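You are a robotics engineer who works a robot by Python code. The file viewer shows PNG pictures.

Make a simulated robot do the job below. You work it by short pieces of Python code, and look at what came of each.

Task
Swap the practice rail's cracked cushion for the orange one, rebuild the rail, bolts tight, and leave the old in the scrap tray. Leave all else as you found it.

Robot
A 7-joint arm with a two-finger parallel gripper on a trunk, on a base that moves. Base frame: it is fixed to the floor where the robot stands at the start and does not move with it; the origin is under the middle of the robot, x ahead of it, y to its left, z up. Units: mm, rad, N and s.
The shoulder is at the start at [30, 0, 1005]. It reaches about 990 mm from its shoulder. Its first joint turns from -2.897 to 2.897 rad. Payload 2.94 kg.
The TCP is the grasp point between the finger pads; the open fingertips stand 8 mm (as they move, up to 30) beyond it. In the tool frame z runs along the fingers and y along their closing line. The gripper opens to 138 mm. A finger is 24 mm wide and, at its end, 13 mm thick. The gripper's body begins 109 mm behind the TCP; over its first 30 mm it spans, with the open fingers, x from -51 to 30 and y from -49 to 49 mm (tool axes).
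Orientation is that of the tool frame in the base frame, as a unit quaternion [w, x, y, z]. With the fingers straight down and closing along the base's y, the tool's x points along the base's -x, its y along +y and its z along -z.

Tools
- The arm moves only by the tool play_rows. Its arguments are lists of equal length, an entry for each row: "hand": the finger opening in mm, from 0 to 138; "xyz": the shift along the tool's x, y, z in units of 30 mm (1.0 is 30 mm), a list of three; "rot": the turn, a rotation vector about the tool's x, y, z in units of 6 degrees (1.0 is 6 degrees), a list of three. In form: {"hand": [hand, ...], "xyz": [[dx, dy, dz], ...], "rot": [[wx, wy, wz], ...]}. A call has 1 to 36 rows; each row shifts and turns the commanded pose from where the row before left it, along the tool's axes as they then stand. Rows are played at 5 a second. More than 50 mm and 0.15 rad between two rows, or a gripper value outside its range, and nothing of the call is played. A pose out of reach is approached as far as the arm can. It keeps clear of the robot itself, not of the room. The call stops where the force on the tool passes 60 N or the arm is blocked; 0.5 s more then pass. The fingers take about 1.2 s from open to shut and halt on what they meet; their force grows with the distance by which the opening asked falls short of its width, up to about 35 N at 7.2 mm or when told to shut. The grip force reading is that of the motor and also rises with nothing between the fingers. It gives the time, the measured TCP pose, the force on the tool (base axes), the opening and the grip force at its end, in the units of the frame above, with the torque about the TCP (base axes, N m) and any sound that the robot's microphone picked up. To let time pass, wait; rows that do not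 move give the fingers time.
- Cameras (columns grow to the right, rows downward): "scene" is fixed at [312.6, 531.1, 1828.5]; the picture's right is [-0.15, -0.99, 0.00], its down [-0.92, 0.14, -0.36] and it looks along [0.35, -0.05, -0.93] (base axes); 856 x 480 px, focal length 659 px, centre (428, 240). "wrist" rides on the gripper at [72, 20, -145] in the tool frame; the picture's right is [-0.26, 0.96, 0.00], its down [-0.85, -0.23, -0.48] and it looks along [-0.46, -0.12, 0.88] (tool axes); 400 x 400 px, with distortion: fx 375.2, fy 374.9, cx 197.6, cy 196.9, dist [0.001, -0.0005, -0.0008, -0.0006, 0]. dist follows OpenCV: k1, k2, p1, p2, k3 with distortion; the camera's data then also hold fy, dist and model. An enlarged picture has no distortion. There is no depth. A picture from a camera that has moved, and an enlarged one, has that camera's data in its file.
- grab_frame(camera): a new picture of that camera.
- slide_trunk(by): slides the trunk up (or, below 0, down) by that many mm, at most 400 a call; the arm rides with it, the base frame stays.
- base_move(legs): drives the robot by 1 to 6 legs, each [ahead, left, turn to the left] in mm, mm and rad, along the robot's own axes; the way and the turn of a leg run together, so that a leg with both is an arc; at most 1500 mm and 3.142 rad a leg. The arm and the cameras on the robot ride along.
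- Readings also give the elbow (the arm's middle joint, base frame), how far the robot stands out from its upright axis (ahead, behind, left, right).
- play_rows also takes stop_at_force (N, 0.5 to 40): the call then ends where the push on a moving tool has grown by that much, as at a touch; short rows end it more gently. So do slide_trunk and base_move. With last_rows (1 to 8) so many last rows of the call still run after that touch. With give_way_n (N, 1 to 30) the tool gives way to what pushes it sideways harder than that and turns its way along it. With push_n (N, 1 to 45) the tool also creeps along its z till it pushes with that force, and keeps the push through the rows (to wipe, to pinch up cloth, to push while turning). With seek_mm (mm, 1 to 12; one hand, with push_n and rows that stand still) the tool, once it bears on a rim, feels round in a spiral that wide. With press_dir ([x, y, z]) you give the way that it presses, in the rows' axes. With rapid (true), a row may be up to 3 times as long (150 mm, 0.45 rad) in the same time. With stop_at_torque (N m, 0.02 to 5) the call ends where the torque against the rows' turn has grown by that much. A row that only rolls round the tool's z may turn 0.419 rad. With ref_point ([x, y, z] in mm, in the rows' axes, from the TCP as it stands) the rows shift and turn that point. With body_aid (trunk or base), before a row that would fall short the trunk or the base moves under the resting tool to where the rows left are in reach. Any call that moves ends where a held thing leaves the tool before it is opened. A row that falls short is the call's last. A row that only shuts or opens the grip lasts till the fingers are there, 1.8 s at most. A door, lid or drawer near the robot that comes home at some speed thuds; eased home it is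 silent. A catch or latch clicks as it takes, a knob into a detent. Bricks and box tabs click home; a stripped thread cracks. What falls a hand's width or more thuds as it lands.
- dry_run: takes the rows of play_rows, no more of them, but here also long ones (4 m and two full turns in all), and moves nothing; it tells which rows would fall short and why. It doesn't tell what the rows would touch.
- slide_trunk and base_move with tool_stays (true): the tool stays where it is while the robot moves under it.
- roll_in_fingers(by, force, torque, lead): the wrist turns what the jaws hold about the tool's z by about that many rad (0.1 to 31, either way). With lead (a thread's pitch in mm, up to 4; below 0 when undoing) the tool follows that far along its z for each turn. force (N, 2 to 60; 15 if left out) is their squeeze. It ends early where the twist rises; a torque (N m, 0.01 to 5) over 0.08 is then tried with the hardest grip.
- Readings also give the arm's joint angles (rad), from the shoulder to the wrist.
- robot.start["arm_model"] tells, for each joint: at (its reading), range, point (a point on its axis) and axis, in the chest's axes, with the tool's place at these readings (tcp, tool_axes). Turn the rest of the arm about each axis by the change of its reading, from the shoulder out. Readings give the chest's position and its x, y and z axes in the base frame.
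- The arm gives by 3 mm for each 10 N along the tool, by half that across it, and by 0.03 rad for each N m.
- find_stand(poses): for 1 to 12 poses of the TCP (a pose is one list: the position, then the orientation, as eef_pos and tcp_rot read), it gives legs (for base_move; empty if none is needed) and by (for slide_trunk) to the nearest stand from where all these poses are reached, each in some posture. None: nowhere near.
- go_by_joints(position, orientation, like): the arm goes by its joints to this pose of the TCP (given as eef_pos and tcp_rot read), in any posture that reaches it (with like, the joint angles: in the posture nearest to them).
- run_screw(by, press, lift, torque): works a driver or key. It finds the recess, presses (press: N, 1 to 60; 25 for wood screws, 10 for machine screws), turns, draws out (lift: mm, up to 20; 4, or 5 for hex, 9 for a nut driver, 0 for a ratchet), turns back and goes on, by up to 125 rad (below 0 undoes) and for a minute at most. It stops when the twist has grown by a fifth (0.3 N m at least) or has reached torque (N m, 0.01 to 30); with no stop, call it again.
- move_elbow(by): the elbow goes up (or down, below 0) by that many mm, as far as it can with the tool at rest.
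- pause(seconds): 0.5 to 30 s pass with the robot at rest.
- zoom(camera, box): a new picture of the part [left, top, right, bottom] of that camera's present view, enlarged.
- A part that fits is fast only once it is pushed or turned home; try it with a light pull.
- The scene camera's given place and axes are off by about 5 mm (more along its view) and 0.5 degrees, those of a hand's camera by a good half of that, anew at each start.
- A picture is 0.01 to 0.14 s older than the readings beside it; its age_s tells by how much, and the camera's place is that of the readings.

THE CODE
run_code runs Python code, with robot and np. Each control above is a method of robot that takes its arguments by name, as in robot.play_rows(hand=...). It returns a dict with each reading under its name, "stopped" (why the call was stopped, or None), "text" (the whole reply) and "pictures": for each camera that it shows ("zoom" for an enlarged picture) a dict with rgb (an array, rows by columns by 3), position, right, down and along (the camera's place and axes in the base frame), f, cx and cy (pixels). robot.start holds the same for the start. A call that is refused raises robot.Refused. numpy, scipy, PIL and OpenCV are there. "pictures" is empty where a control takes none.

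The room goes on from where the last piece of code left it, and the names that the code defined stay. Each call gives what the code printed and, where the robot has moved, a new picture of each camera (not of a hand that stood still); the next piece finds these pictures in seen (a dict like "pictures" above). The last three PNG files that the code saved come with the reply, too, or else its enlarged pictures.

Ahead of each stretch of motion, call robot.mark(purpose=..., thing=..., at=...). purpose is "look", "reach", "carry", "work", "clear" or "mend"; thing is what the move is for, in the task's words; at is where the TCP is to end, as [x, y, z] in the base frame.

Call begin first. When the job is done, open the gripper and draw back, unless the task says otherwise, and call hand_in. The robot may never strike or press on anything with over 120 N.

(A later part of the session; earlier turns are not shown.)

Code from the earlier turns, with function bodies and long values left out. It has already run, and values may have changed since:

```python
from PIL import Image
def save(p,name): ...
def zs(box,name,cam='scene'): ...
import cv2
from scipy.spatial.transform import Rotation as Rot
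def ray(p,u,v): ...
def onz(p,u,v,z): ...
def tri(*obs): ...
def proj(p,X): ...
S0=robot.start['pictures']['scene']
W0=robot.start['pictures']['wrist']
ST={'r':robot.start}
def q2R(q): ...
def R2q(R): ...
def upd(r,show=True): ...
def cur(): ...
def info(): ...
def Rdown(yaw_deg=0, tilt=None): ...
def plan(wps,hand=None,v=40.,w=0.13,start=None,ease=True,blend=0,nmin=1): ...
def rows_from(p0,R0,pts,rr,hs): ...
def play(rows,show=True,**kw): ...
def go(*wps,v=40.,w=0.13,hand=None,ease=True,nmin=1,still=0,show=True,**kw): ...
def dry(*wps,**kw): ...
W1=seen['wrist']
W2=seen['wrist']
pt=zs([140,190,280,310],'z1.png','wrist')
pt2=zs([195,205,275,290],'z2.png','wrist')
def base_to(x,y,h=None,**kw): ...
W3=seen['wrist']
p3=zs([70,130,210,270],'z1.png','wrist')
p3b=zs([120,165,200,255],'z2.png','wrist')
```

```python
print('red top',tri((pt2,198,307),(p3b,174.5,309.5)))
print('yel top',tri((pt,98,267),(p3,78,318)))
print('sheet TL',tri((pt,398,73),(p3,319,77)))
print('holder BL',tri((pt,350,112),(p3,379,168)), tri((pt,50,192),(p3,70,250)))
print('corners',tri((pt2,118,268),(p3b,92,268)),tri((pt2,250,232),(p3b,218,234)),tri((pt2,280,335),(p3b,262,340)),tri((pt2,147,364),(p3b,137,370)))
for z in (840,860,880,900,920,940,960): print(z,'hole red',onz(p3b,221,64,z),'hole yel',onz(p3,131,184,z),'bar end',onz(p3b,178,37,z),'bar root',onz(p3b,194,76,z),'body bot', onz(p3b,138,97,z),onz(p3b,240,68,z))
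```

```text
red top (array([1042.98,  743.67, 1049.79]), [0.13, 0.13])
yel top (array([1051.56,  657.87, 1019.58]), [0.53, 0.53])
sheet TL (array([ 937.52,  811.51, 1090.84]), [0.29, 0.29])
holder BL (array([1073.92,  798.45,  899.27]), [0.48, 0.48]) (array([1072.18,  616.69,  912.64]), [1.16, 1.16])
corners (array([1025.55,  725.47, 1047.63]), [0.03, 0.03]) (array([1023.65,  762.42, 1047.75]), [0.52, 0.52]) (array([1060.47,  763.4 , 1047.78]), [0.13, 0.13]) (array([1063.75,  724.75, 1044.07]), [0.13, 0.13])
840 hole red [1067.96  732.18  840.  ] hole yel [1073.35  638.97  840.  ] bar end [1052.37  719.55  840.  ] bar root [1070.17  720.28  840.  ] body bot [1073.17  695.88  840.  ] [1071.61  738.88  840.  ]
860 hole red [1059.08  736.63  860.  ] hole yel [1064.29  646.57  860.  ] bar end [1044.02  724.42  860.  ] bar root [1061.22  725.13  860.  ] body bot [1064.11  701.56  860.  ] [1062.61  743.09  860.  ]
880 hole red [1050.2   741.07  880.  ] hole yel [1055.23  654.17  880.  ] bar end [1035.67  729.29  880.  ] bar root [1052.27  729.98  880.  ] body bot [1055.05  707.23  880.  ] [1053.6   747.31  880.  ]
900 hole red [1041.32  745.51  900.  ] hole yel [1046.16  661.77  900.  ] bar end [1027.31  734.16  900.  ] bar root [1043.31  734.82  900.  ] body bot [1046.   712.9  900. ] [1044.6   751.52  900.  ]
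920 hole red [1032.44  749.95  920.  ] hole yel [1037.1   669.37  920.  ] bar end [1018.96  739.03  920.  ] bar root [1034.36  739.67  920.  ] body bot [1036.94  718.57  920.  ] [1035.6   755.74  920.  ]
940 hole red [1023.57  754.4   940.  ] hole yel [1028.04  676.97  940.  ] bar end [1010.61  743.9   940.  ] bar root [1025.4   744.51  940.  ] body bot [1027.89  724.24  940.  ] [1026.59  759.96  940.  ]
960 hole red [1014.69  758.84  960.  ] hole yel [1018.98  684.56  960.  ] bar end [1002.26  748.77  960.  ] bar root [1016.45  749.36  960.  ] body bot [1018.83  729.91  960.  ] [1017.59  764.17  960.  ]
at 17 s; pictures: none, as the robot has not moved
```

```python
print('rear foot',onz(W3,193,120,823))
robot.mark(purpose='reach',thing='electric driver',at=[985,744,1225])
go(([925,744,1200],Rdown(0),80))
upd(robot.slide_trunk(by=27))
upd(robot.base_move(legs=[[60,0,0]])); info()
```

```text
rear foot [983.34 807.01 823.  ]
t 18.4 pos [ 924.3  743.4 1200.5] z [-0.004, 0.004, -1.0] y [0.0, 1.0, 0.004] F [ 0.  -0.5 -0.2] Tq [ 0.02 -0.02  0.01] w 80.0 gf 0.1 stop None
    joints allow a turn about the tool's z of: [2.793, -3.665] | stops so far: 1
t 19.4 pos [ 925.4  742.7 1226.5] z [-0.002, 0.002, -1.0] y [0.002, 1.0, 0.002] F [ 0.   0.3 -0.1] Tq [-0.02  0.03 -0.01] w 80.0 gf 0.1 stop None
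    stops so far: 1
t 20.7 pos [ 986.8  741.1 1226.5] z [-0.002, 0.004, -1.0] y [0.002, 1.0, 0.004] F [ 0.4 -0.2 -0.4] Tq [-0.01  0.02  0.  ] w 80.0 gf 0.0 stop None
    stops so far: 1
joint angles [-0.232, 0.745, 0.325, 0.876, -0.216, 1.548, 0.468]
elbow [668.4, 591.9, 1474.5]
trunk travel left (down, up) [-451.0, 3.0]
robot x, y, heading [380.2, 519.9, -0.014]
stands out [654.0, 283.0, 290.0, 283.0]
chest position [380.8, 521.5, 1231.1]
at 21 s; pictures: scene, wrist
```

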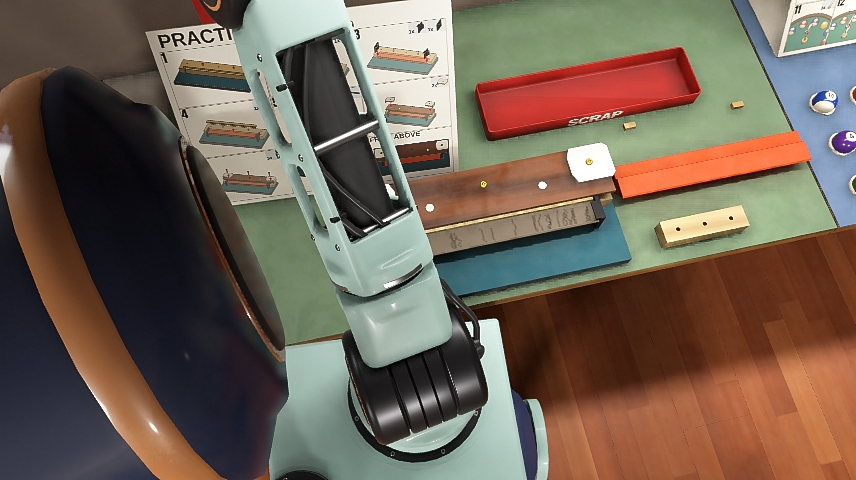

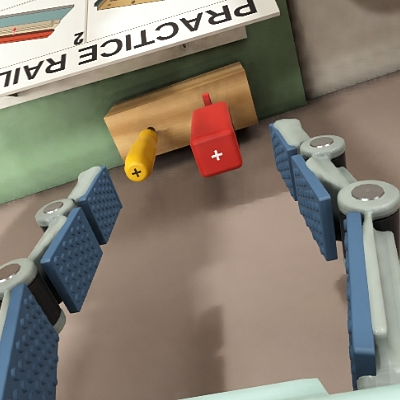

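```python
W4=seen['wrist']
p4=zs([170,85,265,180],'z1.png','wrist')
p4b=zs([90,40,290,200],'z2.png','wrist')
def big(p,name,s=2):
    Image.fromarray(p['rgb']).resize((p['rgb'].shape[1]*s,p['rgb'].shape[0]*s),Image.BICUBIC).save(name)
big(p4,'z1.png');big(p4b,'z2.png')
```

```text
at 21 s; pictures: z1.png, z2.png
```

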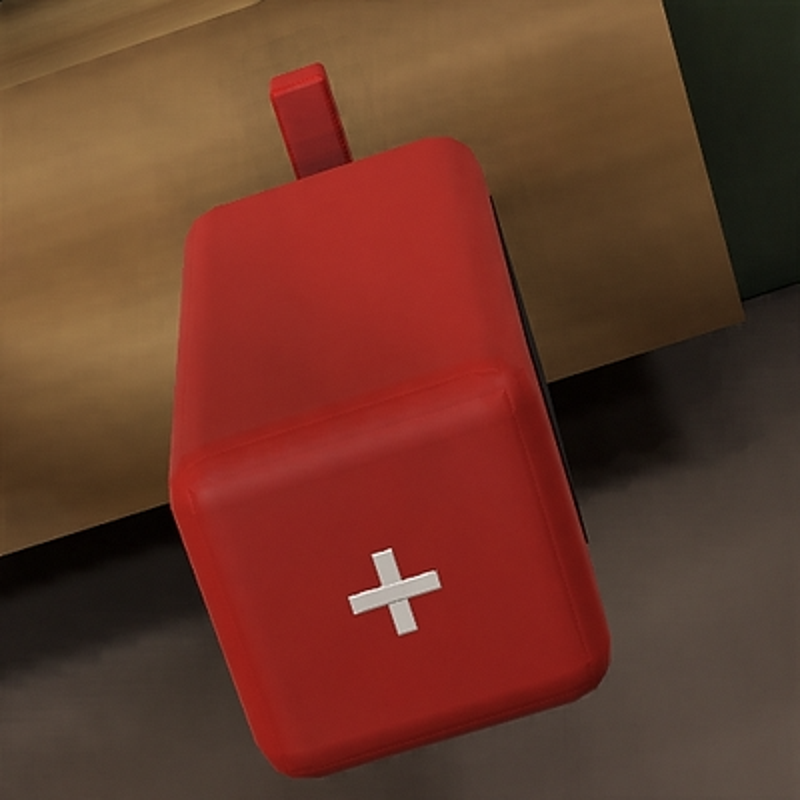

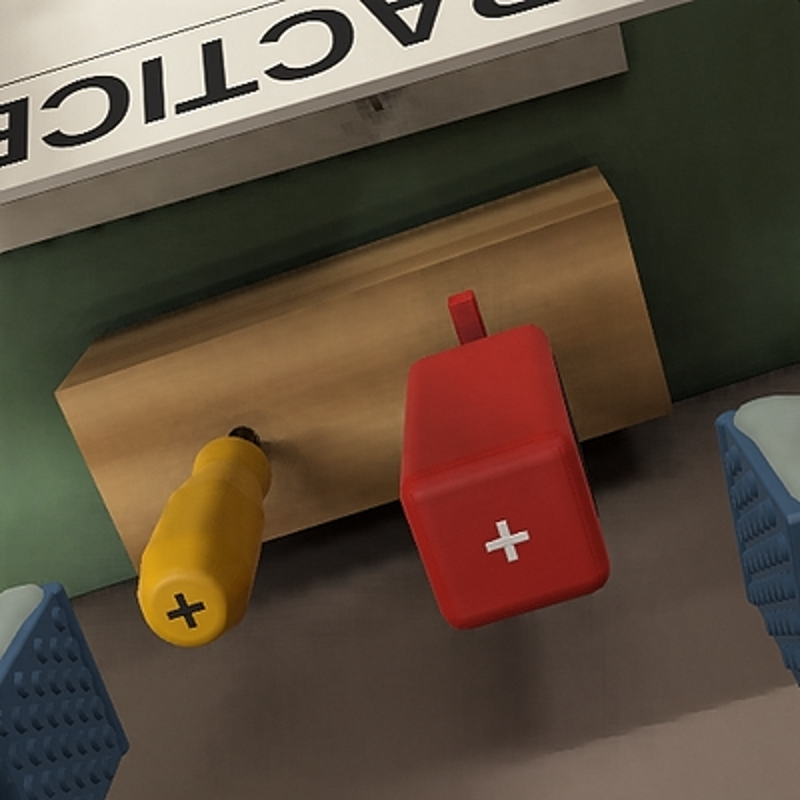

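```python
print('red top',tri((pt2,198,307),(p3b,174.5,309.5),(p4,197.5,295.5)))
print('red top',tri((pt2,198,307),(p4,197.5,295.5)),tri((p3b,174.5,309.5),(p4,197.5,295.5)))
print('bar end',tri((p3b,179,37),(p4,149.5,41)))
print('yel top',tri((pt,98,267),(p3,78,318),(p4b,93,305)))
print('yel hole',tri((p3,131,184),(p4b,122,220)))
print('holder',tri((p3,379,168),(p4b,335,207),(pt,350,112)))
for n,(u,v) in dict(a=(57,392),b=(620,203),c=(670,414)).items(): print(n,onz(p4b,u/2,v/2,900))
for n,(u,v) in dict(cl=(351,606),cr=(440,578),ct=(381,550),cb=(408,633),fr=(190,490),fl=(510,385),br=(280,770),bl=(595,680)).items(): print(n,onz(p4,u/2,v/2,1049))
print('sheet foot',onz(p4b,313,36,823))
```

```text
red top (array([1043.92,  743.71, 1048.81]), [0.22, 0.49, 0.63])
red top (array([1044.93,  743.81, 1047.3 ]), [0.3, 0.3]) (array([1043.41,  743.94, 1050.06]), [0.52, 0.52])
bar end (array([1014.33,  742.88,  932.63]), [0.71, 0.71])
yel top (array([1053.  ,  657.41, 1017.8 ]), [0.52, 0.79, 0.65])
yel hole (array([1047.8 ,  661.16,  897.33]), [0.59, 0.59])
holder (array([1077.5 ,  798.06,  893.47]), [0.95, 0.48, 0.62])
a [1016.48  609.56  900.  ]
b [1007.32  795.38  900.  ]
c [1075.7   797.33  900.  ]
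cl [1044.7   739.13 1049.  ]
cr [1044.1  749.3 1049. ]
ct [1039.24  743.89 1049.  ]
cb [1049.45  744.38 1049.  ]
fr [1027.14  725.78 1049.  ]
fl [1024.86  761.56 1049.  ]
br [1061.76  726.52 1049.  ]
bl [1060.4  763.  1049. ]
sheet foot [981.32 811.7  823.  ]
at 21 s; pictures: none, as the robot has not moved
```

```python
def projN(p,X):
    d=X-p['position']; z=d@p['along']
    x=(d@p['right'])/z;y=(d@p['down'])/z
    if 'dist' in p and p.get('dist') is not None:
        k1,k2,p1,p2,k3=p['dist'];r2=x*x+y*y;rad=1+k1*r2+k2*r2*r2
        x,y=x*rad+2*p1*x*y+p2*(r2+2*x*x),y*rad+p1*(r2+2*y*y)+2*p2*x*y
    return p['cx']+p['f']*x,p['cy']+p.get('fy',p['f'])*y
def warp(p,X):
    u,v=projN(p,X); return cv2.remap(p['rgb'],u.astype(np.float32),v.astype(np.float32),cv2.INTER_CUBIC)
def wallgrid(x0):
    ys=np.arange(950,400,-1.);zs_=np.arange(1250,780,-1.)
    Y,Z=np.meshgrid(ys,zs_); return np.stack([x0-(Y-744)*np.tan(np.radians(3.1)),Y,Z],-1)
ims=[]
for p in (W2,W3,W4):
    im=warp(p,wallgrid(1100)).astype(float)
    ims.append(np.clip((im-70)*2.5,0,255).astype(np.uint8))
Image.fromarray(np.hstack(ims)).save('z1.png')
print(onz(W4,305,104,823),onz(W4,0,209,823),onz(W4,400,67,823),onz(W3,246,167,823))
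print(tri((W4,305,104),(W3,246,167),(W2,300,195),(W1,299,324)))
```

```text
[1091.49  875.75  823.  ] [1132.61  355.91  823.  ] [1075.03 1010.8   823.  ] [1090.05  874.48  823.  ]
(array([1093.99,  876.84,  815.32]), [0.51, 2.24, 1.59, 1.09])
at 21 s; pictures: z1.png
```

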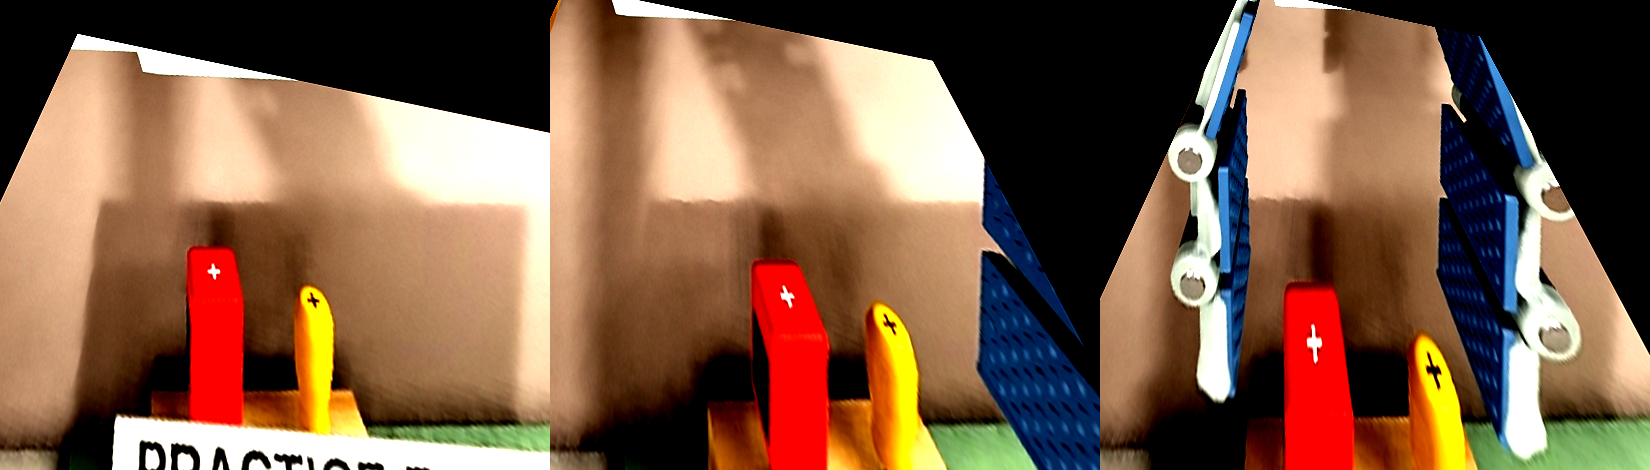

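```python
DRV=np.array([1043.7,743.8,1018.]); RD=Rdown(3)
robot.mark(purpose='reach',thing='electric driver',at=DRV.tolist())
go(([1036,743.5,1110],RD,66),([1043,743.8,1085],RD,64),v=30)
```

```text
t 22.5 pos [1042.2  741.1 1081.1] z [0.002, -0.006, -1.0] y [-0.052, 0.999, -0.006] F [ 0.9 -0.3 -1. ] Tq [0.01 0.02 0.  ] w 64.0 gf 0.0 stop None
    joints allow a turn about the tool's z of: [2.793, -3.665] | stops so far: 1
at 22 s; pictures: scene, wrist
```

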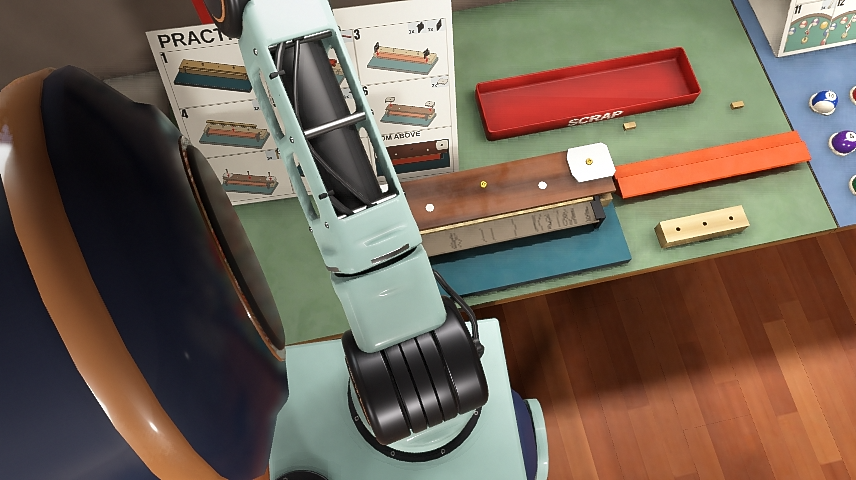

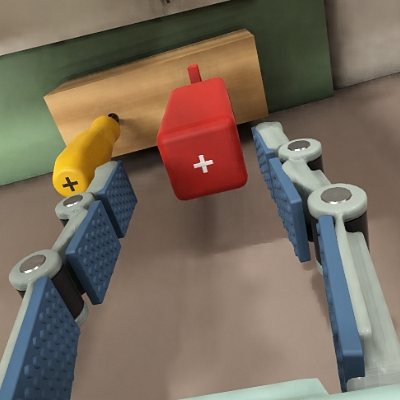

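```python
info()
W5=seen['wrist']
p5=zs([100,50,300,250],'z1.png','wrist');big(p5,'z1.png')
def totool(X,r=None):
    r=r or ST['r']; return q2R(r['tcp_rot']).inv().apply(np.array(X)-np.array(r['eef_pos']))
def toolcam(p,r):
    R=q2R(r['tcp_rot']).inv(); q=dict(p); q['position']=R.apply(p['position']-np.array(r['eef_pos']))
    for k in ('right','down','along'): q[k]=R.apply(p[k])
    return q
def onplane(p,u,v,axis,val):
    o,d=ray(p,u,v); return o+d*(val-o[axis])/d[axis]
WT=toolcam(W5,ST['r']); print({k:v for k,v in WT.items() if k!='rgb'})
print('red top',tri((W5,203,163),(p4,197.5,295.5),(p3b,174.5,309.5)), onz(W5,203,163,1049))
for n,(u,v,y) in dict(t138=(348,120,69),t138b=(350,168,69),t80=(270,126,40),t64=(251,127,32),l64=(121,163,-32),l64b=(138,203,-32),l64c=(101,198,-32),l64d=(121,237,-32)).items():
    print(n,onplane(WT,u,v,1,y))
```

```text
joint angles [-0.239, 1.0, 0.288, 0.813, -0.253, 1.354, 0.389]
elbow [721.5, 603.4, 1397.3]
trunk travel left (down, up) [-451.0, 3.0]
robot x, y, heading [380.5, 519.9, -0.014]
stands out [709.0, 283.0, 284.0, 283.0]
chest position [381.0, 521.5, 1231.1]
{'position': array([  71.74,   20.09, -146.36]), 'right': array([-0.26,  0.96, -0.  ]), 'down': array([-0.85, -0.23, -0.48]), 'along': array([-0.46, -0.13,  0.88]), 'f': 375.2, 'cx': 197.6, 'cy': 196.9, 'fy': 374.9, 'dist': array([ 0., -0., -0., -0.,  0.]), 'model': 'radial', 'age_s': 0.05}
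red top (array([1044.38,  743.71, 1048.99]), [0.77, 0.5, 0.82]) [1045.21  743.65 1049.  ]
t138 [ 9.75 69.    8.27]
t138b [-14.49  69.    11.1 ]
t80 [ 5.12 40.   38.01]
t64 [-1.42 32.   62.47]
l64 [ 14.8  -32.    13.19]
l64b [ -7.89 -32.    14.48]
l64c [ 16.86 -32.   -24.15]
l64d [ -2.78 -32.   -22.02]
at 22 s; pictures: z1.png
```

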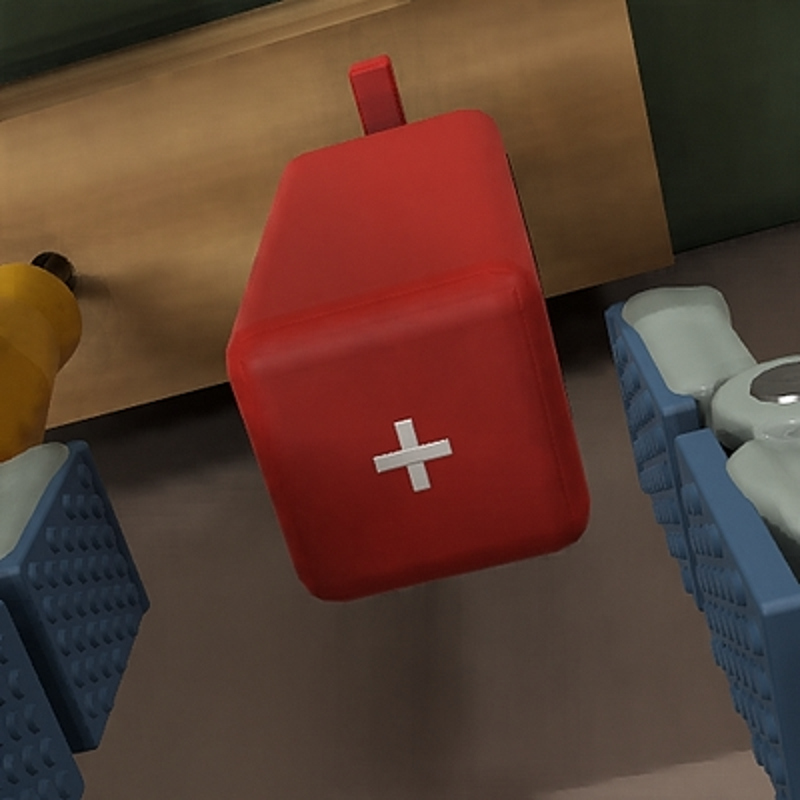

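```python
go(([1044,745.8,1068],RD,62),([1044,745.8,1020],RD,60),v=15,stop_at_force=6)
```

```text
t 25.3 pos [1044.7  747.3 1025.2] z [-0.0, 0.006, -1.0] y [-0.048, 0.999, 0.006] F [-0.5 -0.4  0.4] Tq [-0.01  0.02 -0.03] w 60.4 gf 0.1 stop None
    joints allow a turn about the tool's z of: [2.793, -3.665] | stops so far: 1
at 25 s; pictures: scene, wrist
```

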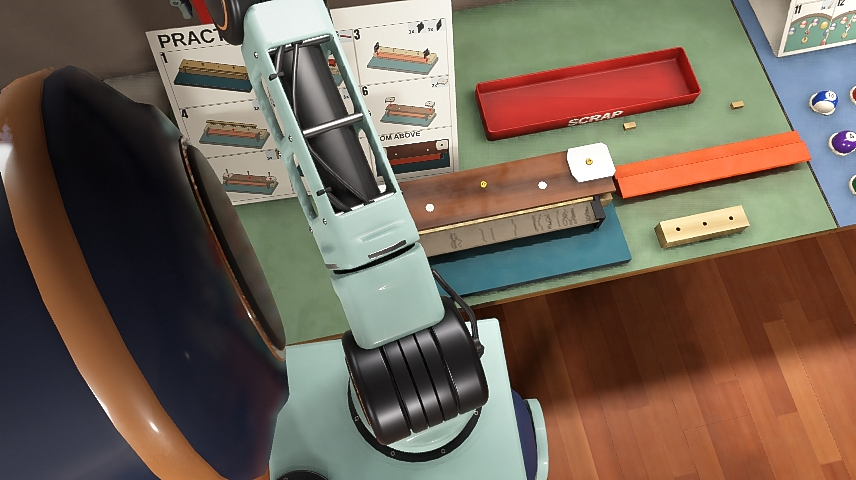

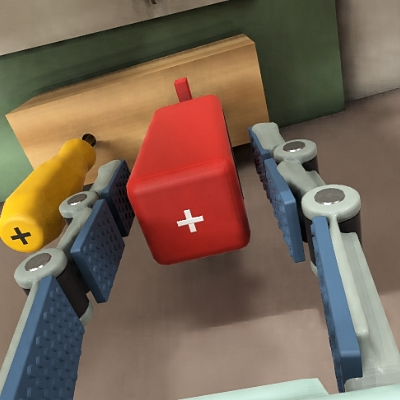

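```python
CT=toolcam(W0,robot.start)
CR=np.stack([CT['right'],CT['down'],CT['along']],1); CP=CT['position']; print(CP,CR)
def pose_from_pic(p):
    M=np.stack([p['right'],p['down'],p['along']],1)
    R=Rot.from_matrix(M@np.linalg.inv(CR)); return np.array(p['position'])-R.apply(CP),R
def now():
    g=robot.grab_frame(camera='wrist'); p=g['pictures']['wrist']; return pose_from_pic(p)
g=robot.grab_frame(camera='wrist'); print(g.keys(), g['text'])
p,R=now(); print(p,R.as_matrix())
ST['cmd']=(p,R)
def cur(): return ST['cmd']
def apply_rows(p,R,rows):
    for d,w in zip(rows['xyz'],rows['rot']):
        p=p+R.apply(np.array(d)*30); R=R*Rot.from_rotvec(np.array(w)*np.radians(6))
    return p,R
def meas(): r=ST['r']; return np.array(r['eef_pos'],float),q2R(r['tcp_rot'])
def sync(): ST['cmd']=now()
def play(rows,show=True,**kw):
    n=len(rows['hand'])
    for i in range(0,n,36):
        sub={k:v[i:i+36] for k,v in rows.items()}
        r=robot.play_rows(**sub,**kw); ST['hand']=sub['hand'][-1]; upd(r,show)
        if r['stopped'] or any(k in kw for k in ('push_n','give_way_n','seek_mm','body_aid')): sync()
        else: ST['cmd']=apply_rows(*ST['cmd'],sub)
        if r['stopped']: break
    return r
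def grip(h,**kw): return play(dict(hand=[h],xyz=[[0,0,0]],rot=[[0,0,0]]),**kw)
go(([1044,746,1018],RD,56),v=10)
grip(0)
print(now()[0])
```

```text
[  71.81   20.3  -145.04] [[-0.26 -0.85 -0.46]
 [ 0.97 -0.23 -0.13]
 [ 0.   -0.47  0.88]]
dict_keys(['stopped', 'text', 'taken', 'pictures']) taken
[1045.15  747.62 1023.92] [[-1.   -0.05 -0.  ]
 [-0.05  1.    0.01]
 [-0.    0.01 -1.  ]]
t 26.1 pos [1044.9  744.6 1019.6] z [-0.004, -0.002, -1.0] y [-0.058, 0.998, -0.002] F [-0.9  0.3 -0.3] Tq [ 0.03 -0.03  0.02] w 55.7 gf 0.1 stop None
    joints allow a turn about the tool's z of: [2.793, -3.665] | stops so far: 1
t 27.2 pos [1044.8  744.8 1019.7] z [-0.004, -0.002, -1.0] y [-0.058, 0.998, -0.002] F [-0.5  0.4  1.1] Tq [-0.01 -0.02  0.01] w 42.1 gf 34.8 stop None
    mean force: [-0.25, 0.19, 0.28] | joints allow a turn about the tool's z of: [2.793, -3.665] | stops so far: 1
[1045.63  747.21 1018.04]
at 27 s; pictures: scene, wrist
```

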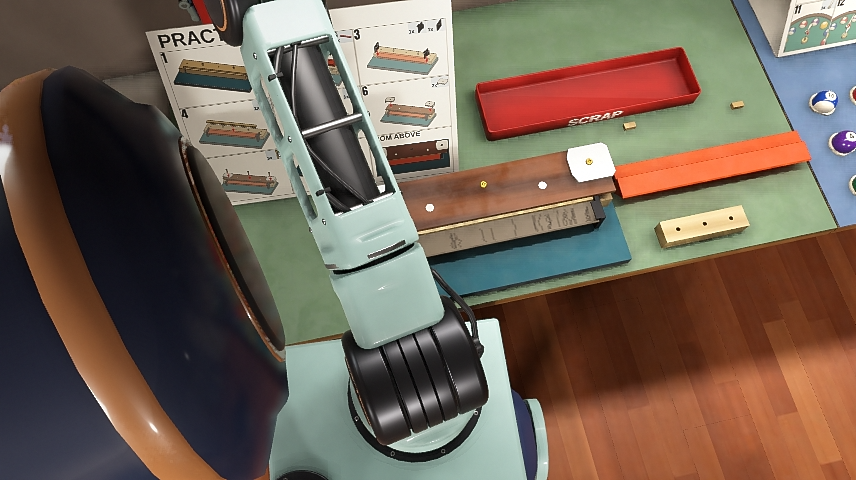

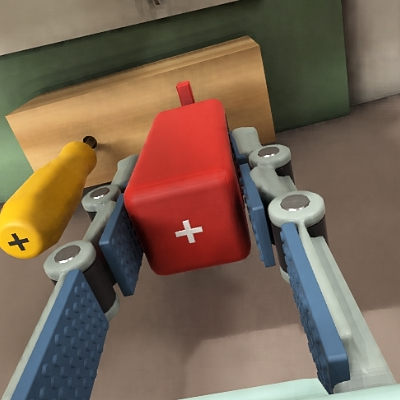

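```python
r=ST['r']
def cmp(p,r):
    a,R=pose_from_pic(p); print(a-np.array(r['eef_pos']),np.round((R*q2R(r['tcp_rot']).inv()).as_rotvec(),4).tolist())
print(r['pictures'].keys())
for k in r['pictures']:
    if k=='wrist': cmp(r['pictures'][k],r)
cmp(seen['wrist'],r)
for i in range(2): cmp(robot.grab_frame(camera='wrist')['pictures']['wrist'],r)
print(r['tcp_rot'],r['joint angles'])
print(repr(W0['position']),[float(x) for x in W0['right']],[float(x) for x in seen['wrist']['position']])
W6=seen['wrist']
p6=zs([100,70,310,280],'z1.png','wrist');big(p6,'z1.png');cmp(p6,r)
```

```text
dict_keys([])
[ 0.83  2.41 -1.66] [-0.001, -0.0044, -0.0004]
[ 0.83  2.41 -1.66] [-0.001, -0.0044, -0.0004]
[ 0.83  2.41 -1.66] [-0.001, -0.0044, -0.0004]
[-0.002, -0.029, 1.0, -0.001] [-0.244, 1.077, 0.274, 0.848, -0.258, 1.246, 0.391]
array([ 166.8,  401.1, 1214.3]) [0.2616, 0.9651, -0.001] [972.7, 763.8, 1163.0]
[ 0.83  2.41 -1.66] [-0.001, -0.0044, -0.0004]
at 27 s; pictures: z1.png
```

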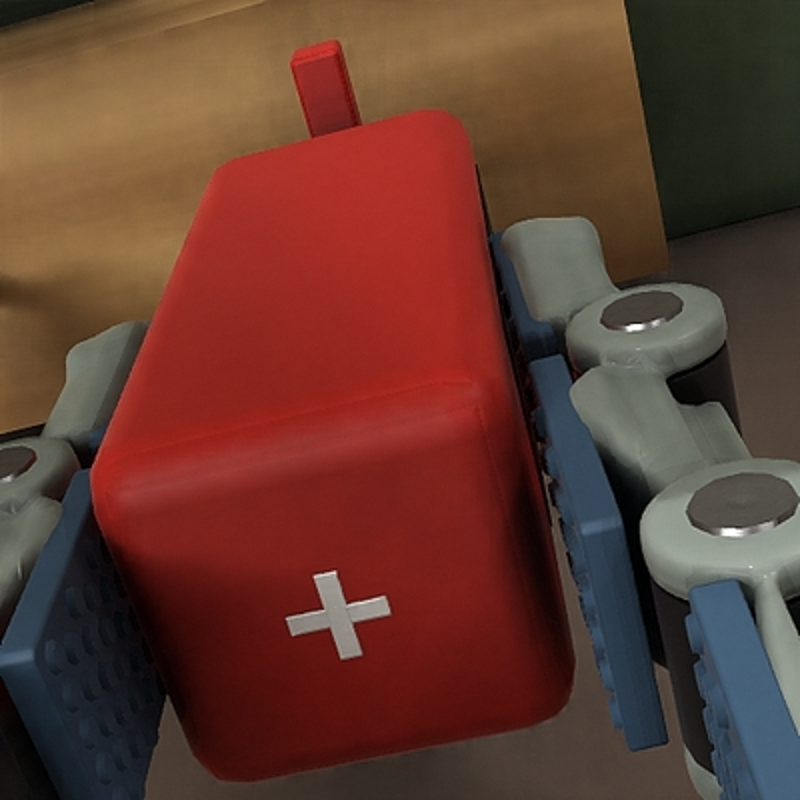

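```python
R00=q2R([0,0,1,0]);P00=np.array([238.5,380.9,1069.4])
CT=toolcam(W0,dict(eef_pos=P00,tcp_rot=[0,0,1,0]))
CR=np.stack([CT['right'],CT['down'],CT['along']],1); CP=CT['position']
LOG=[]
def snap(name=''):
    p=robot.grab_frame(camera='wrist')['pictures']['wrist']; LOG.append((name,p,ST['r'],ST['cmd'])); return p
def pp():
    p,R=now(); c,C=ST['cmd']; M=R.as_matrix()
    print('true',p,'z',np.round(M[:,2],4).tolist(),'yaw %.2f'%np.degrees(np.arctan2(-M[0,1],M[1,1])),'| err',p-c,np.round((R*C.inv()).as_rotvec(),4).tolist()); return p,R
snap('grasp'); GRASP=pp(); GRASPCMD=ST['cmd']
robot.mark(purpose='carry',thing='electric driver',at=[1044,746,1103])
go(([1044,746,1103],RD),v=15,stop_at_force=15)
pp();snap('lift');
```

```text
true [1045.23  747.28 1018.04] z [-0.0015, -0.0033, -1.0] yaw 3.30 | err [1.23 1.28 0.04] [-0.0033, 0.0015, 0.0052]
t 31.0 pos [1044.3  747.9 1102.7] z [-0.004, -0.006, -1.0] y [-0.06, 0.998, -0.006] F [ 0.9  0.7 -3.3] Tq [-0.02  0.    0.01] w 42.1 gf 34.2 stop None
    joints allow a turn about the tool's z of: [2.793, -3.491] | stops so far: 1
true [1043.89  746.98 1103.19] z [-0.0025, -0.0042, -1.0] yaw 3.32 | err [-0.11  0.98  0.19] [-0.0042, 0.0025, 0.0056]
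at 31 s; pictures: scene, wrist
```

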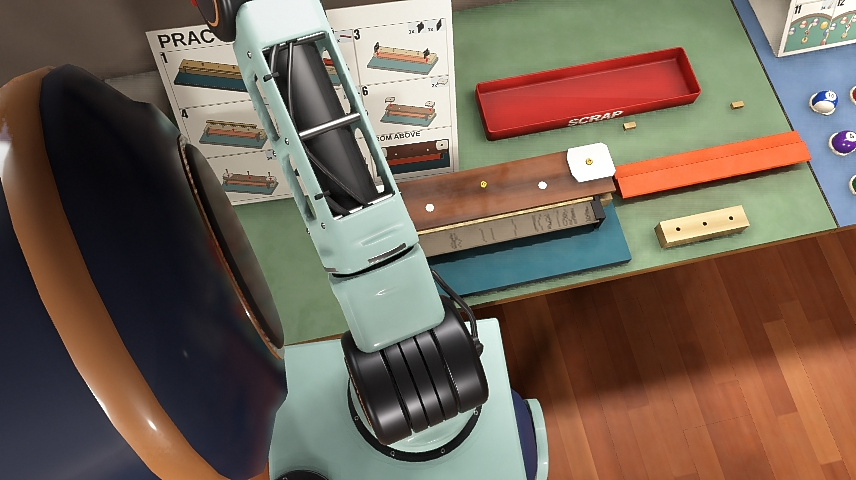

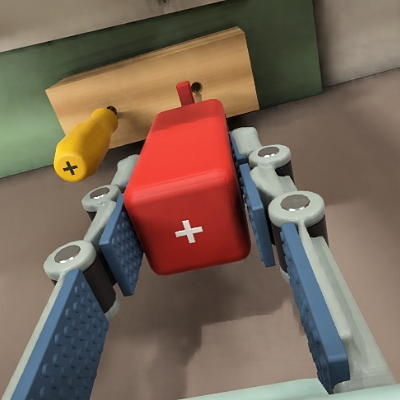

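```python
p7=zs([160,65,230,135],'z1.png','wrist');big(p7,'z1.png')
LIFT=now()
```

```text
at 31 s; pictures: z1.png
```

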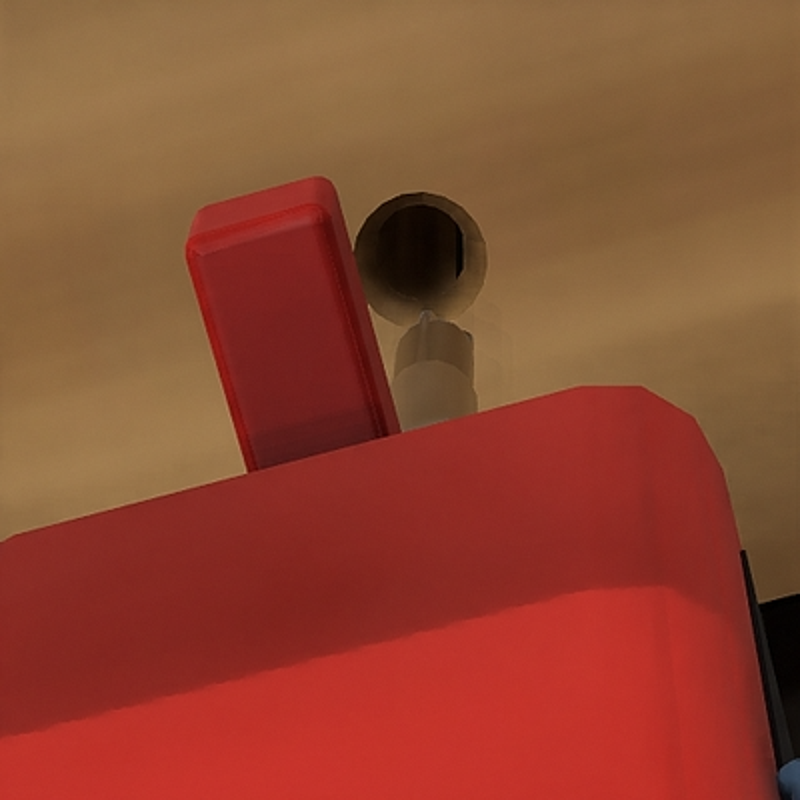

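```python
def tcam(p):
    a,R=pose_from_pic(p); return toolcam(p,dict(eef_pos=a,tcp_rot=R2q(R)))
print('hole',tri((p7,210.5,129),(p3b,221,64)),onz(p7,210.5,129,896))
HOLE=onz(p7,210.5,129,896)
print('hole in tool at grasp',GRASP[1].inv().apply(HOLE-GRASP[0]))
t7=tcam(p7)
for z in (160,170,175,180,185,190,195,200): print(z,onz(t7,214,160,z))
t6=tcam(p6)
print('top cross in tool',onz(t6,169,307.5,-31))
print('bar end', [onz(t7,130,114,z) for z in (80,85,90)])
wps=[([1025,742,1170],RD),([997,725,1240],RD),([990,640,1290],RD),([960,480,1305],RD),([860,330,1300],RD)]
dry(*wps)
```

```text
hole (array([1045.13,  744.58,  892.67]), [0.88, 0.88]) [1044.96  745.46  896.  ]
hole in tool at grasp [  0.16  -1.42 122.05]
160 [  4.     1.42 160.  ]
170 [  1.78   0.8  170.  ]
175 [  0.67   0.49 175.  ]
180 [ -0.44   0.19 180.  ]
185 [ -1.55  -0.12 185.  ]
190 [ -2.66  -0.43 190.  ]
195 [ -3.77  -0.74 195.  ]
200 [ -4.88  -1.05 200.  ]
top cross in tool [ -0.86  -2.89 -31.  ]
bar end [array([28.53, -0.76, 80.  ]), array([27.57, -1.23, 85.  ]), array([26.61, -1.69, 90.  ])]
17 every row is in reach
at 31 s; pictures: scene, wrist
```

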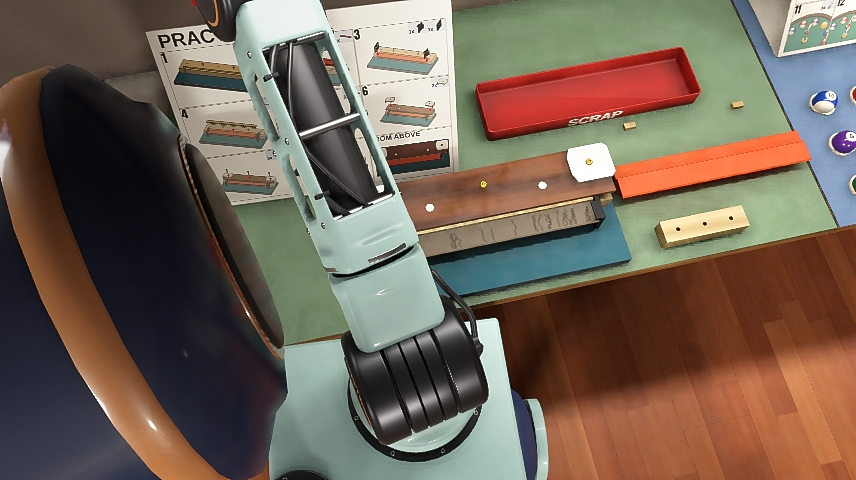

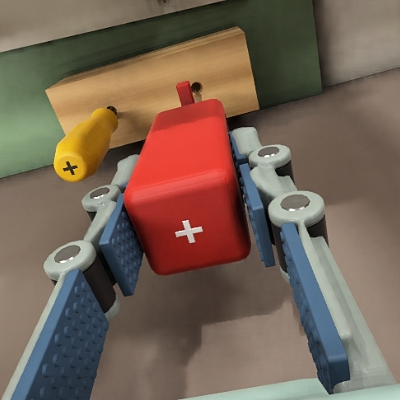

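```python
robot.mark(purpose='carry',thing='electric driver',at=[790,470,1230])
go(([1025,742,1170],RD),([997,725,1240],RD),([985,640,1292],RD),([900,550,1295],RD),([790,470,1230],RD))
pp();A1=snap('a1');info()
```

```text
t 34.5 pos [ 789.   473.2 1229.1] z [-0.002, -0.004, -1.0] y [-0.058, 0.998, -0.004] F [-0.2  0.  -3.6] Tq [-0.01  0.01  0.02] w 42.1 gf 34.3 stop None
    joints allow a turn about the tool's z of: [3.142, -2.793] | stops so far: 1
true [ 788.51  473.57 1227.82] z [-0.003, -0.0026, -1.0] yaw 3.29 | err [-1.49  3.57 -2.18] [-0.0026, 0.003, 0.0051]
joint angles [0.332, 0.019, 0.223, 1.906, -0.009, 1.22, -0.176]
elbow [453.3, 515.6, 1587.7]
trunk travel left (down, up) [-451.0, 3.0]
robot x, y, heading [380.5, 519.9, -0.014]
stands out [461.0, 283.0, 283.0, 283.0]
chest position [381.6, 522.0, 1230.9]
at 34 s; pictures: scene, wrist
```

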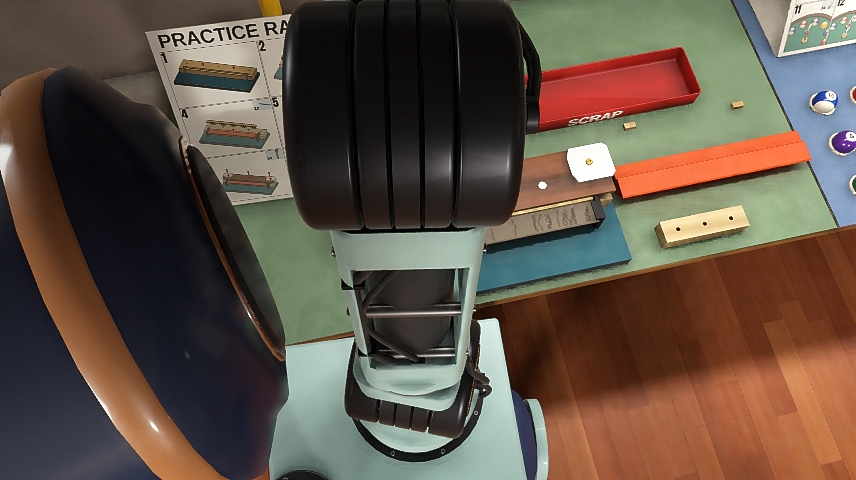

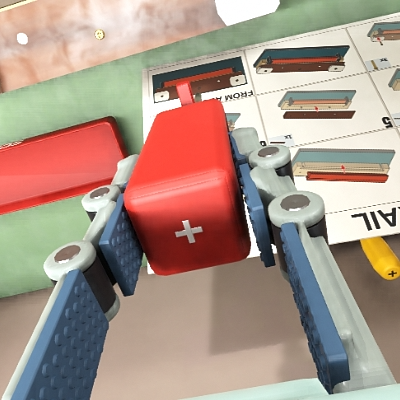

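```python
pa1=zs([70,5,130,65],'z2.png','wrist')
robot.mark(purpose='reach',thing='left bolt',at=[721,537,1115])
go(([730,527,1160],RD),([722,534,1116],RD),v=30)
pp();A2=snap('a2')
pa2=zs([150,45,240,135],'z1.png','wrist');big(pa2,'z1.png')
```

```text
t 36.3 pos [ 723.   534.1 1116.1] z [-0.004, -0.004, -1.0] y [-0.06, 0.998, -0.004] F [ 0.1  0.3 -2.7] Tq [-0.03  0.03 -0.01] w 42.1 gf 34.8 stop None
    joints allow a turn about the tool's z of: [2.967, -2.967] | stops so far: 1
true [ 722.72  533.78 1115.5 ] z [-0.0037, -0.0043, -1.0] yaw 3.34 | err [ 0.72 -0.22 -0.5 ] [-0.0043, 0.0037, 0.0059]
at 36 s; pictures: scene, wrist, z2.png, z1.png
```

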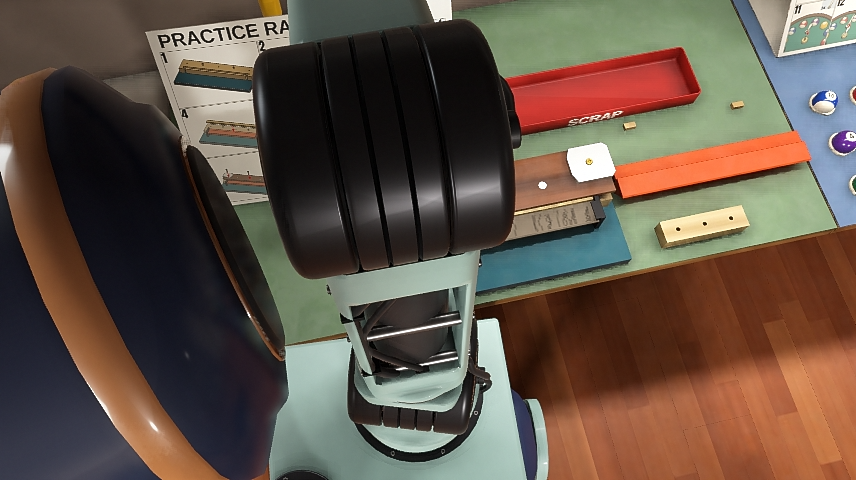

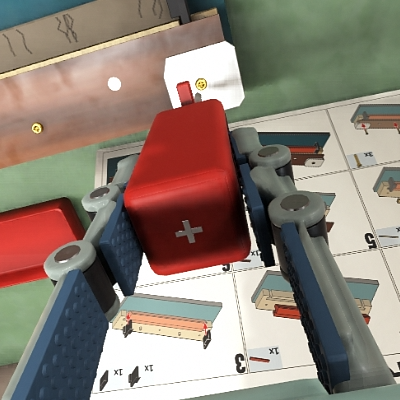

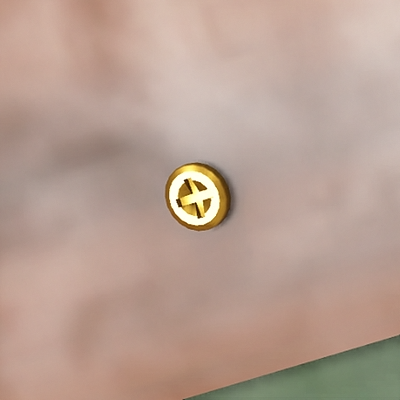

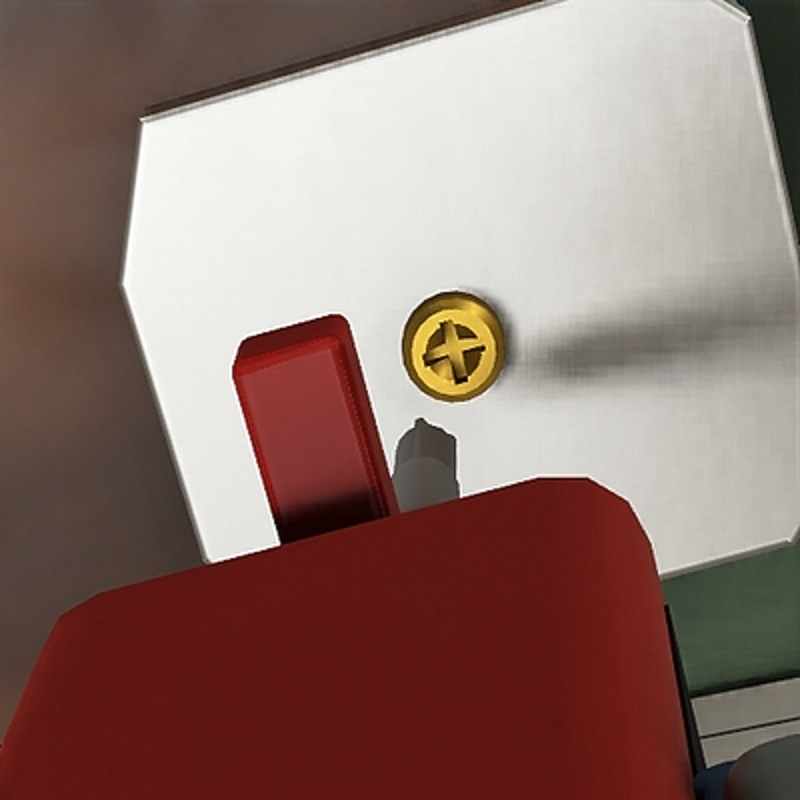

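```python
pm2=zs([7,98,67,158],'z1.png','wrist')
print('L',tri((pa2,227,176),(W2,16,44),(W1,75.5,252)), tri((pa2,227,176),(W2,16,44)), tri((pa2,227,176),(W1,75.5,252)))
ta=tcam(pa2)
for z in (165,170,175,180): print(z,onz(ta,213,224.5,z))
for z in (895,900,905): print(z,onz(pa2,227,176,z))
```

```text
L (array([721.06, 536.25, 903.37]), [1.66, 0.98, 1.17]) (array([721.35, 537.04, 904.93]), [1.17, 1.17]) (array([721.83, 535.65, 902.51]), [1.31, 1.31])
165 [  0.8    0.99 165.  ]
170 [ -0.34   0.68 170.  ]
175 [ -1.49   0.37 175.  ]
180 [ -2.63   0.06 180.  ]
895 [724.43 536.12 895.  ]
900 [723.42 536.32 900.  ]
905 [722.41 536.51 905.  ]
at 36 s; pictures: z1.png
```

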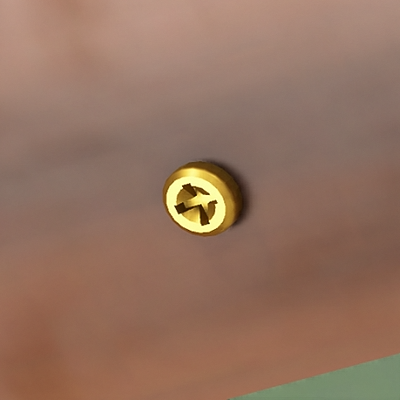

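```python
print('M',tri((pa1,194,198),(pm2,195.5,203)))
TIP=np.array([-0.3,0.7,175.])
BL=onz(pa2,227,176,903)
sync()
def tcp_for(tipw,R): return np.array(tipw)-R.apply(TIP)
go((tcp_for(BL+[0,0,8],RD),RD),v=15)
p,R=pp();print('tip',p+R.apply(TIP))
pa3=zs([165,65,230,130],'z1.png','wrist');big(pa3,'z1.png')
```

```text
M (array([732.14, 367.57, 900.33]), [0.38, 0.38])
t 37.6 pos [ 724.3  534.8 1096.9] z [0.0, -0.008, -1.0] y [-0.05, 0.999, -0.008] F [-0.6 -2.1 26.8] Tq [-0.44  0.29  0.03] w 42.1 gf 34.2 stop None
    joints allow a turn about the tool's z of: [2.967, -2.967] | stops so far: 1
true [ 722.43  534.72 1098.54] z [-0.0006, -0.0108, -0.9999] yaw 2.85 | err [-0.12 -1.   12.54] [-0.0108, 0.0006, -0.0026]
tip [722.58 533.54 923.55]
at 38 s; pictures: scene, wrist, z1.png
```

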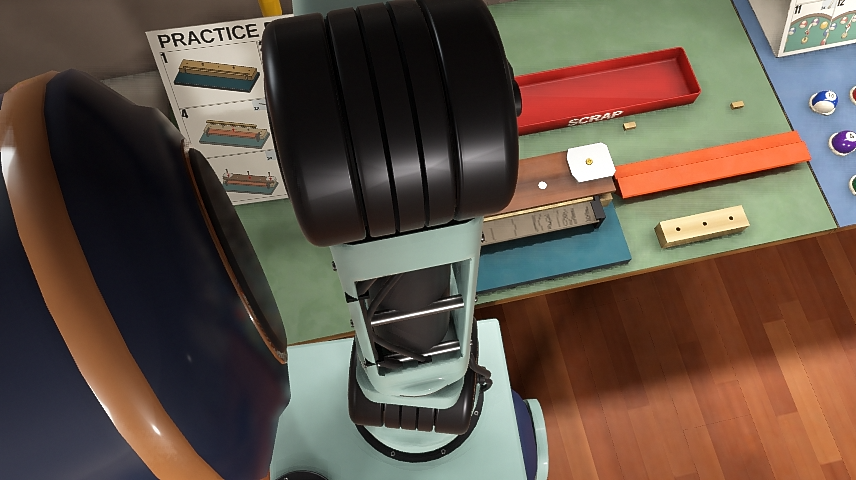

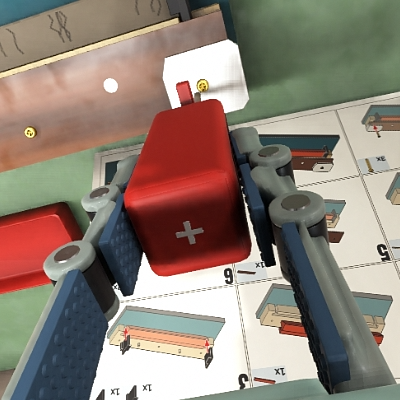

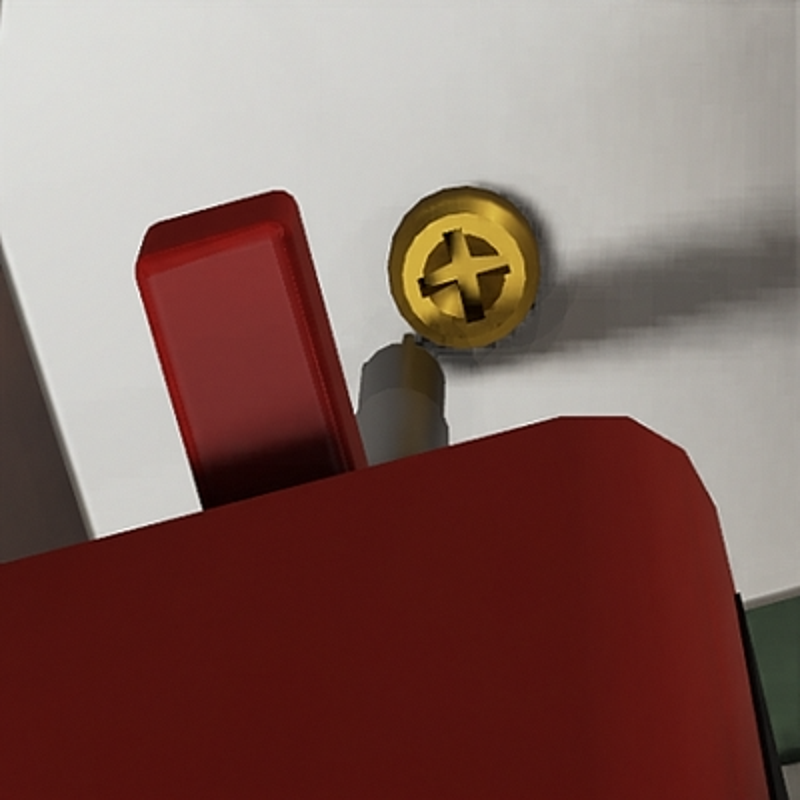

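```python
CONT=now()
r=upd(robot.pause(seconds=0.5))
pa3b=zs([165,65,230,130],'z2.png','wrist')
robot.mark(purpose='mend',thing='left bolt',at=[722,535,1112])
go(([722.5,535.7,1112],RD),v=15,still=3)
p,R=pp()
pa4=zs([165,65,230,130],'z1.png','wrist');big(pa4,'z1.png')
```

```text
t 40.5 pos [ 722.8  535.6 1094.3] z [0.01, -0.002, -1.0] y [-0.054, 0.999, -0.002] F [1.  0.2 3.9] Tq [-0.19 -0.29  0.01] w 42.1 gf 34.3 stop None
    mean force: [0.34, -0.69, 13.94] | stops so far: 1
t 42.2 pos [ 723.1  535.9 1115.1] z [-0.0, 0.004, -1.0] y [-0.048, 0.999, 0.004] F [ 0.5 -0.9 -2.8] Tq [0.02 0.   0.02] w 42.1 gf 34.4 stop None
    mean force: [0.04, -0.22, -3.38] | joints allow a turn about the tool's z of: [2.967, -2.967] | stops so far: 1
true [ 721.41  535.18 1114.76] z [-0.0008, 0.0053, -1.0] yaw 2.87 | err [-1.09 -0.52  2.76] [0.0053, 0.0008, -0.0022]
at 42 s; pictures: scene, wrist, z2.png, z1.png
```

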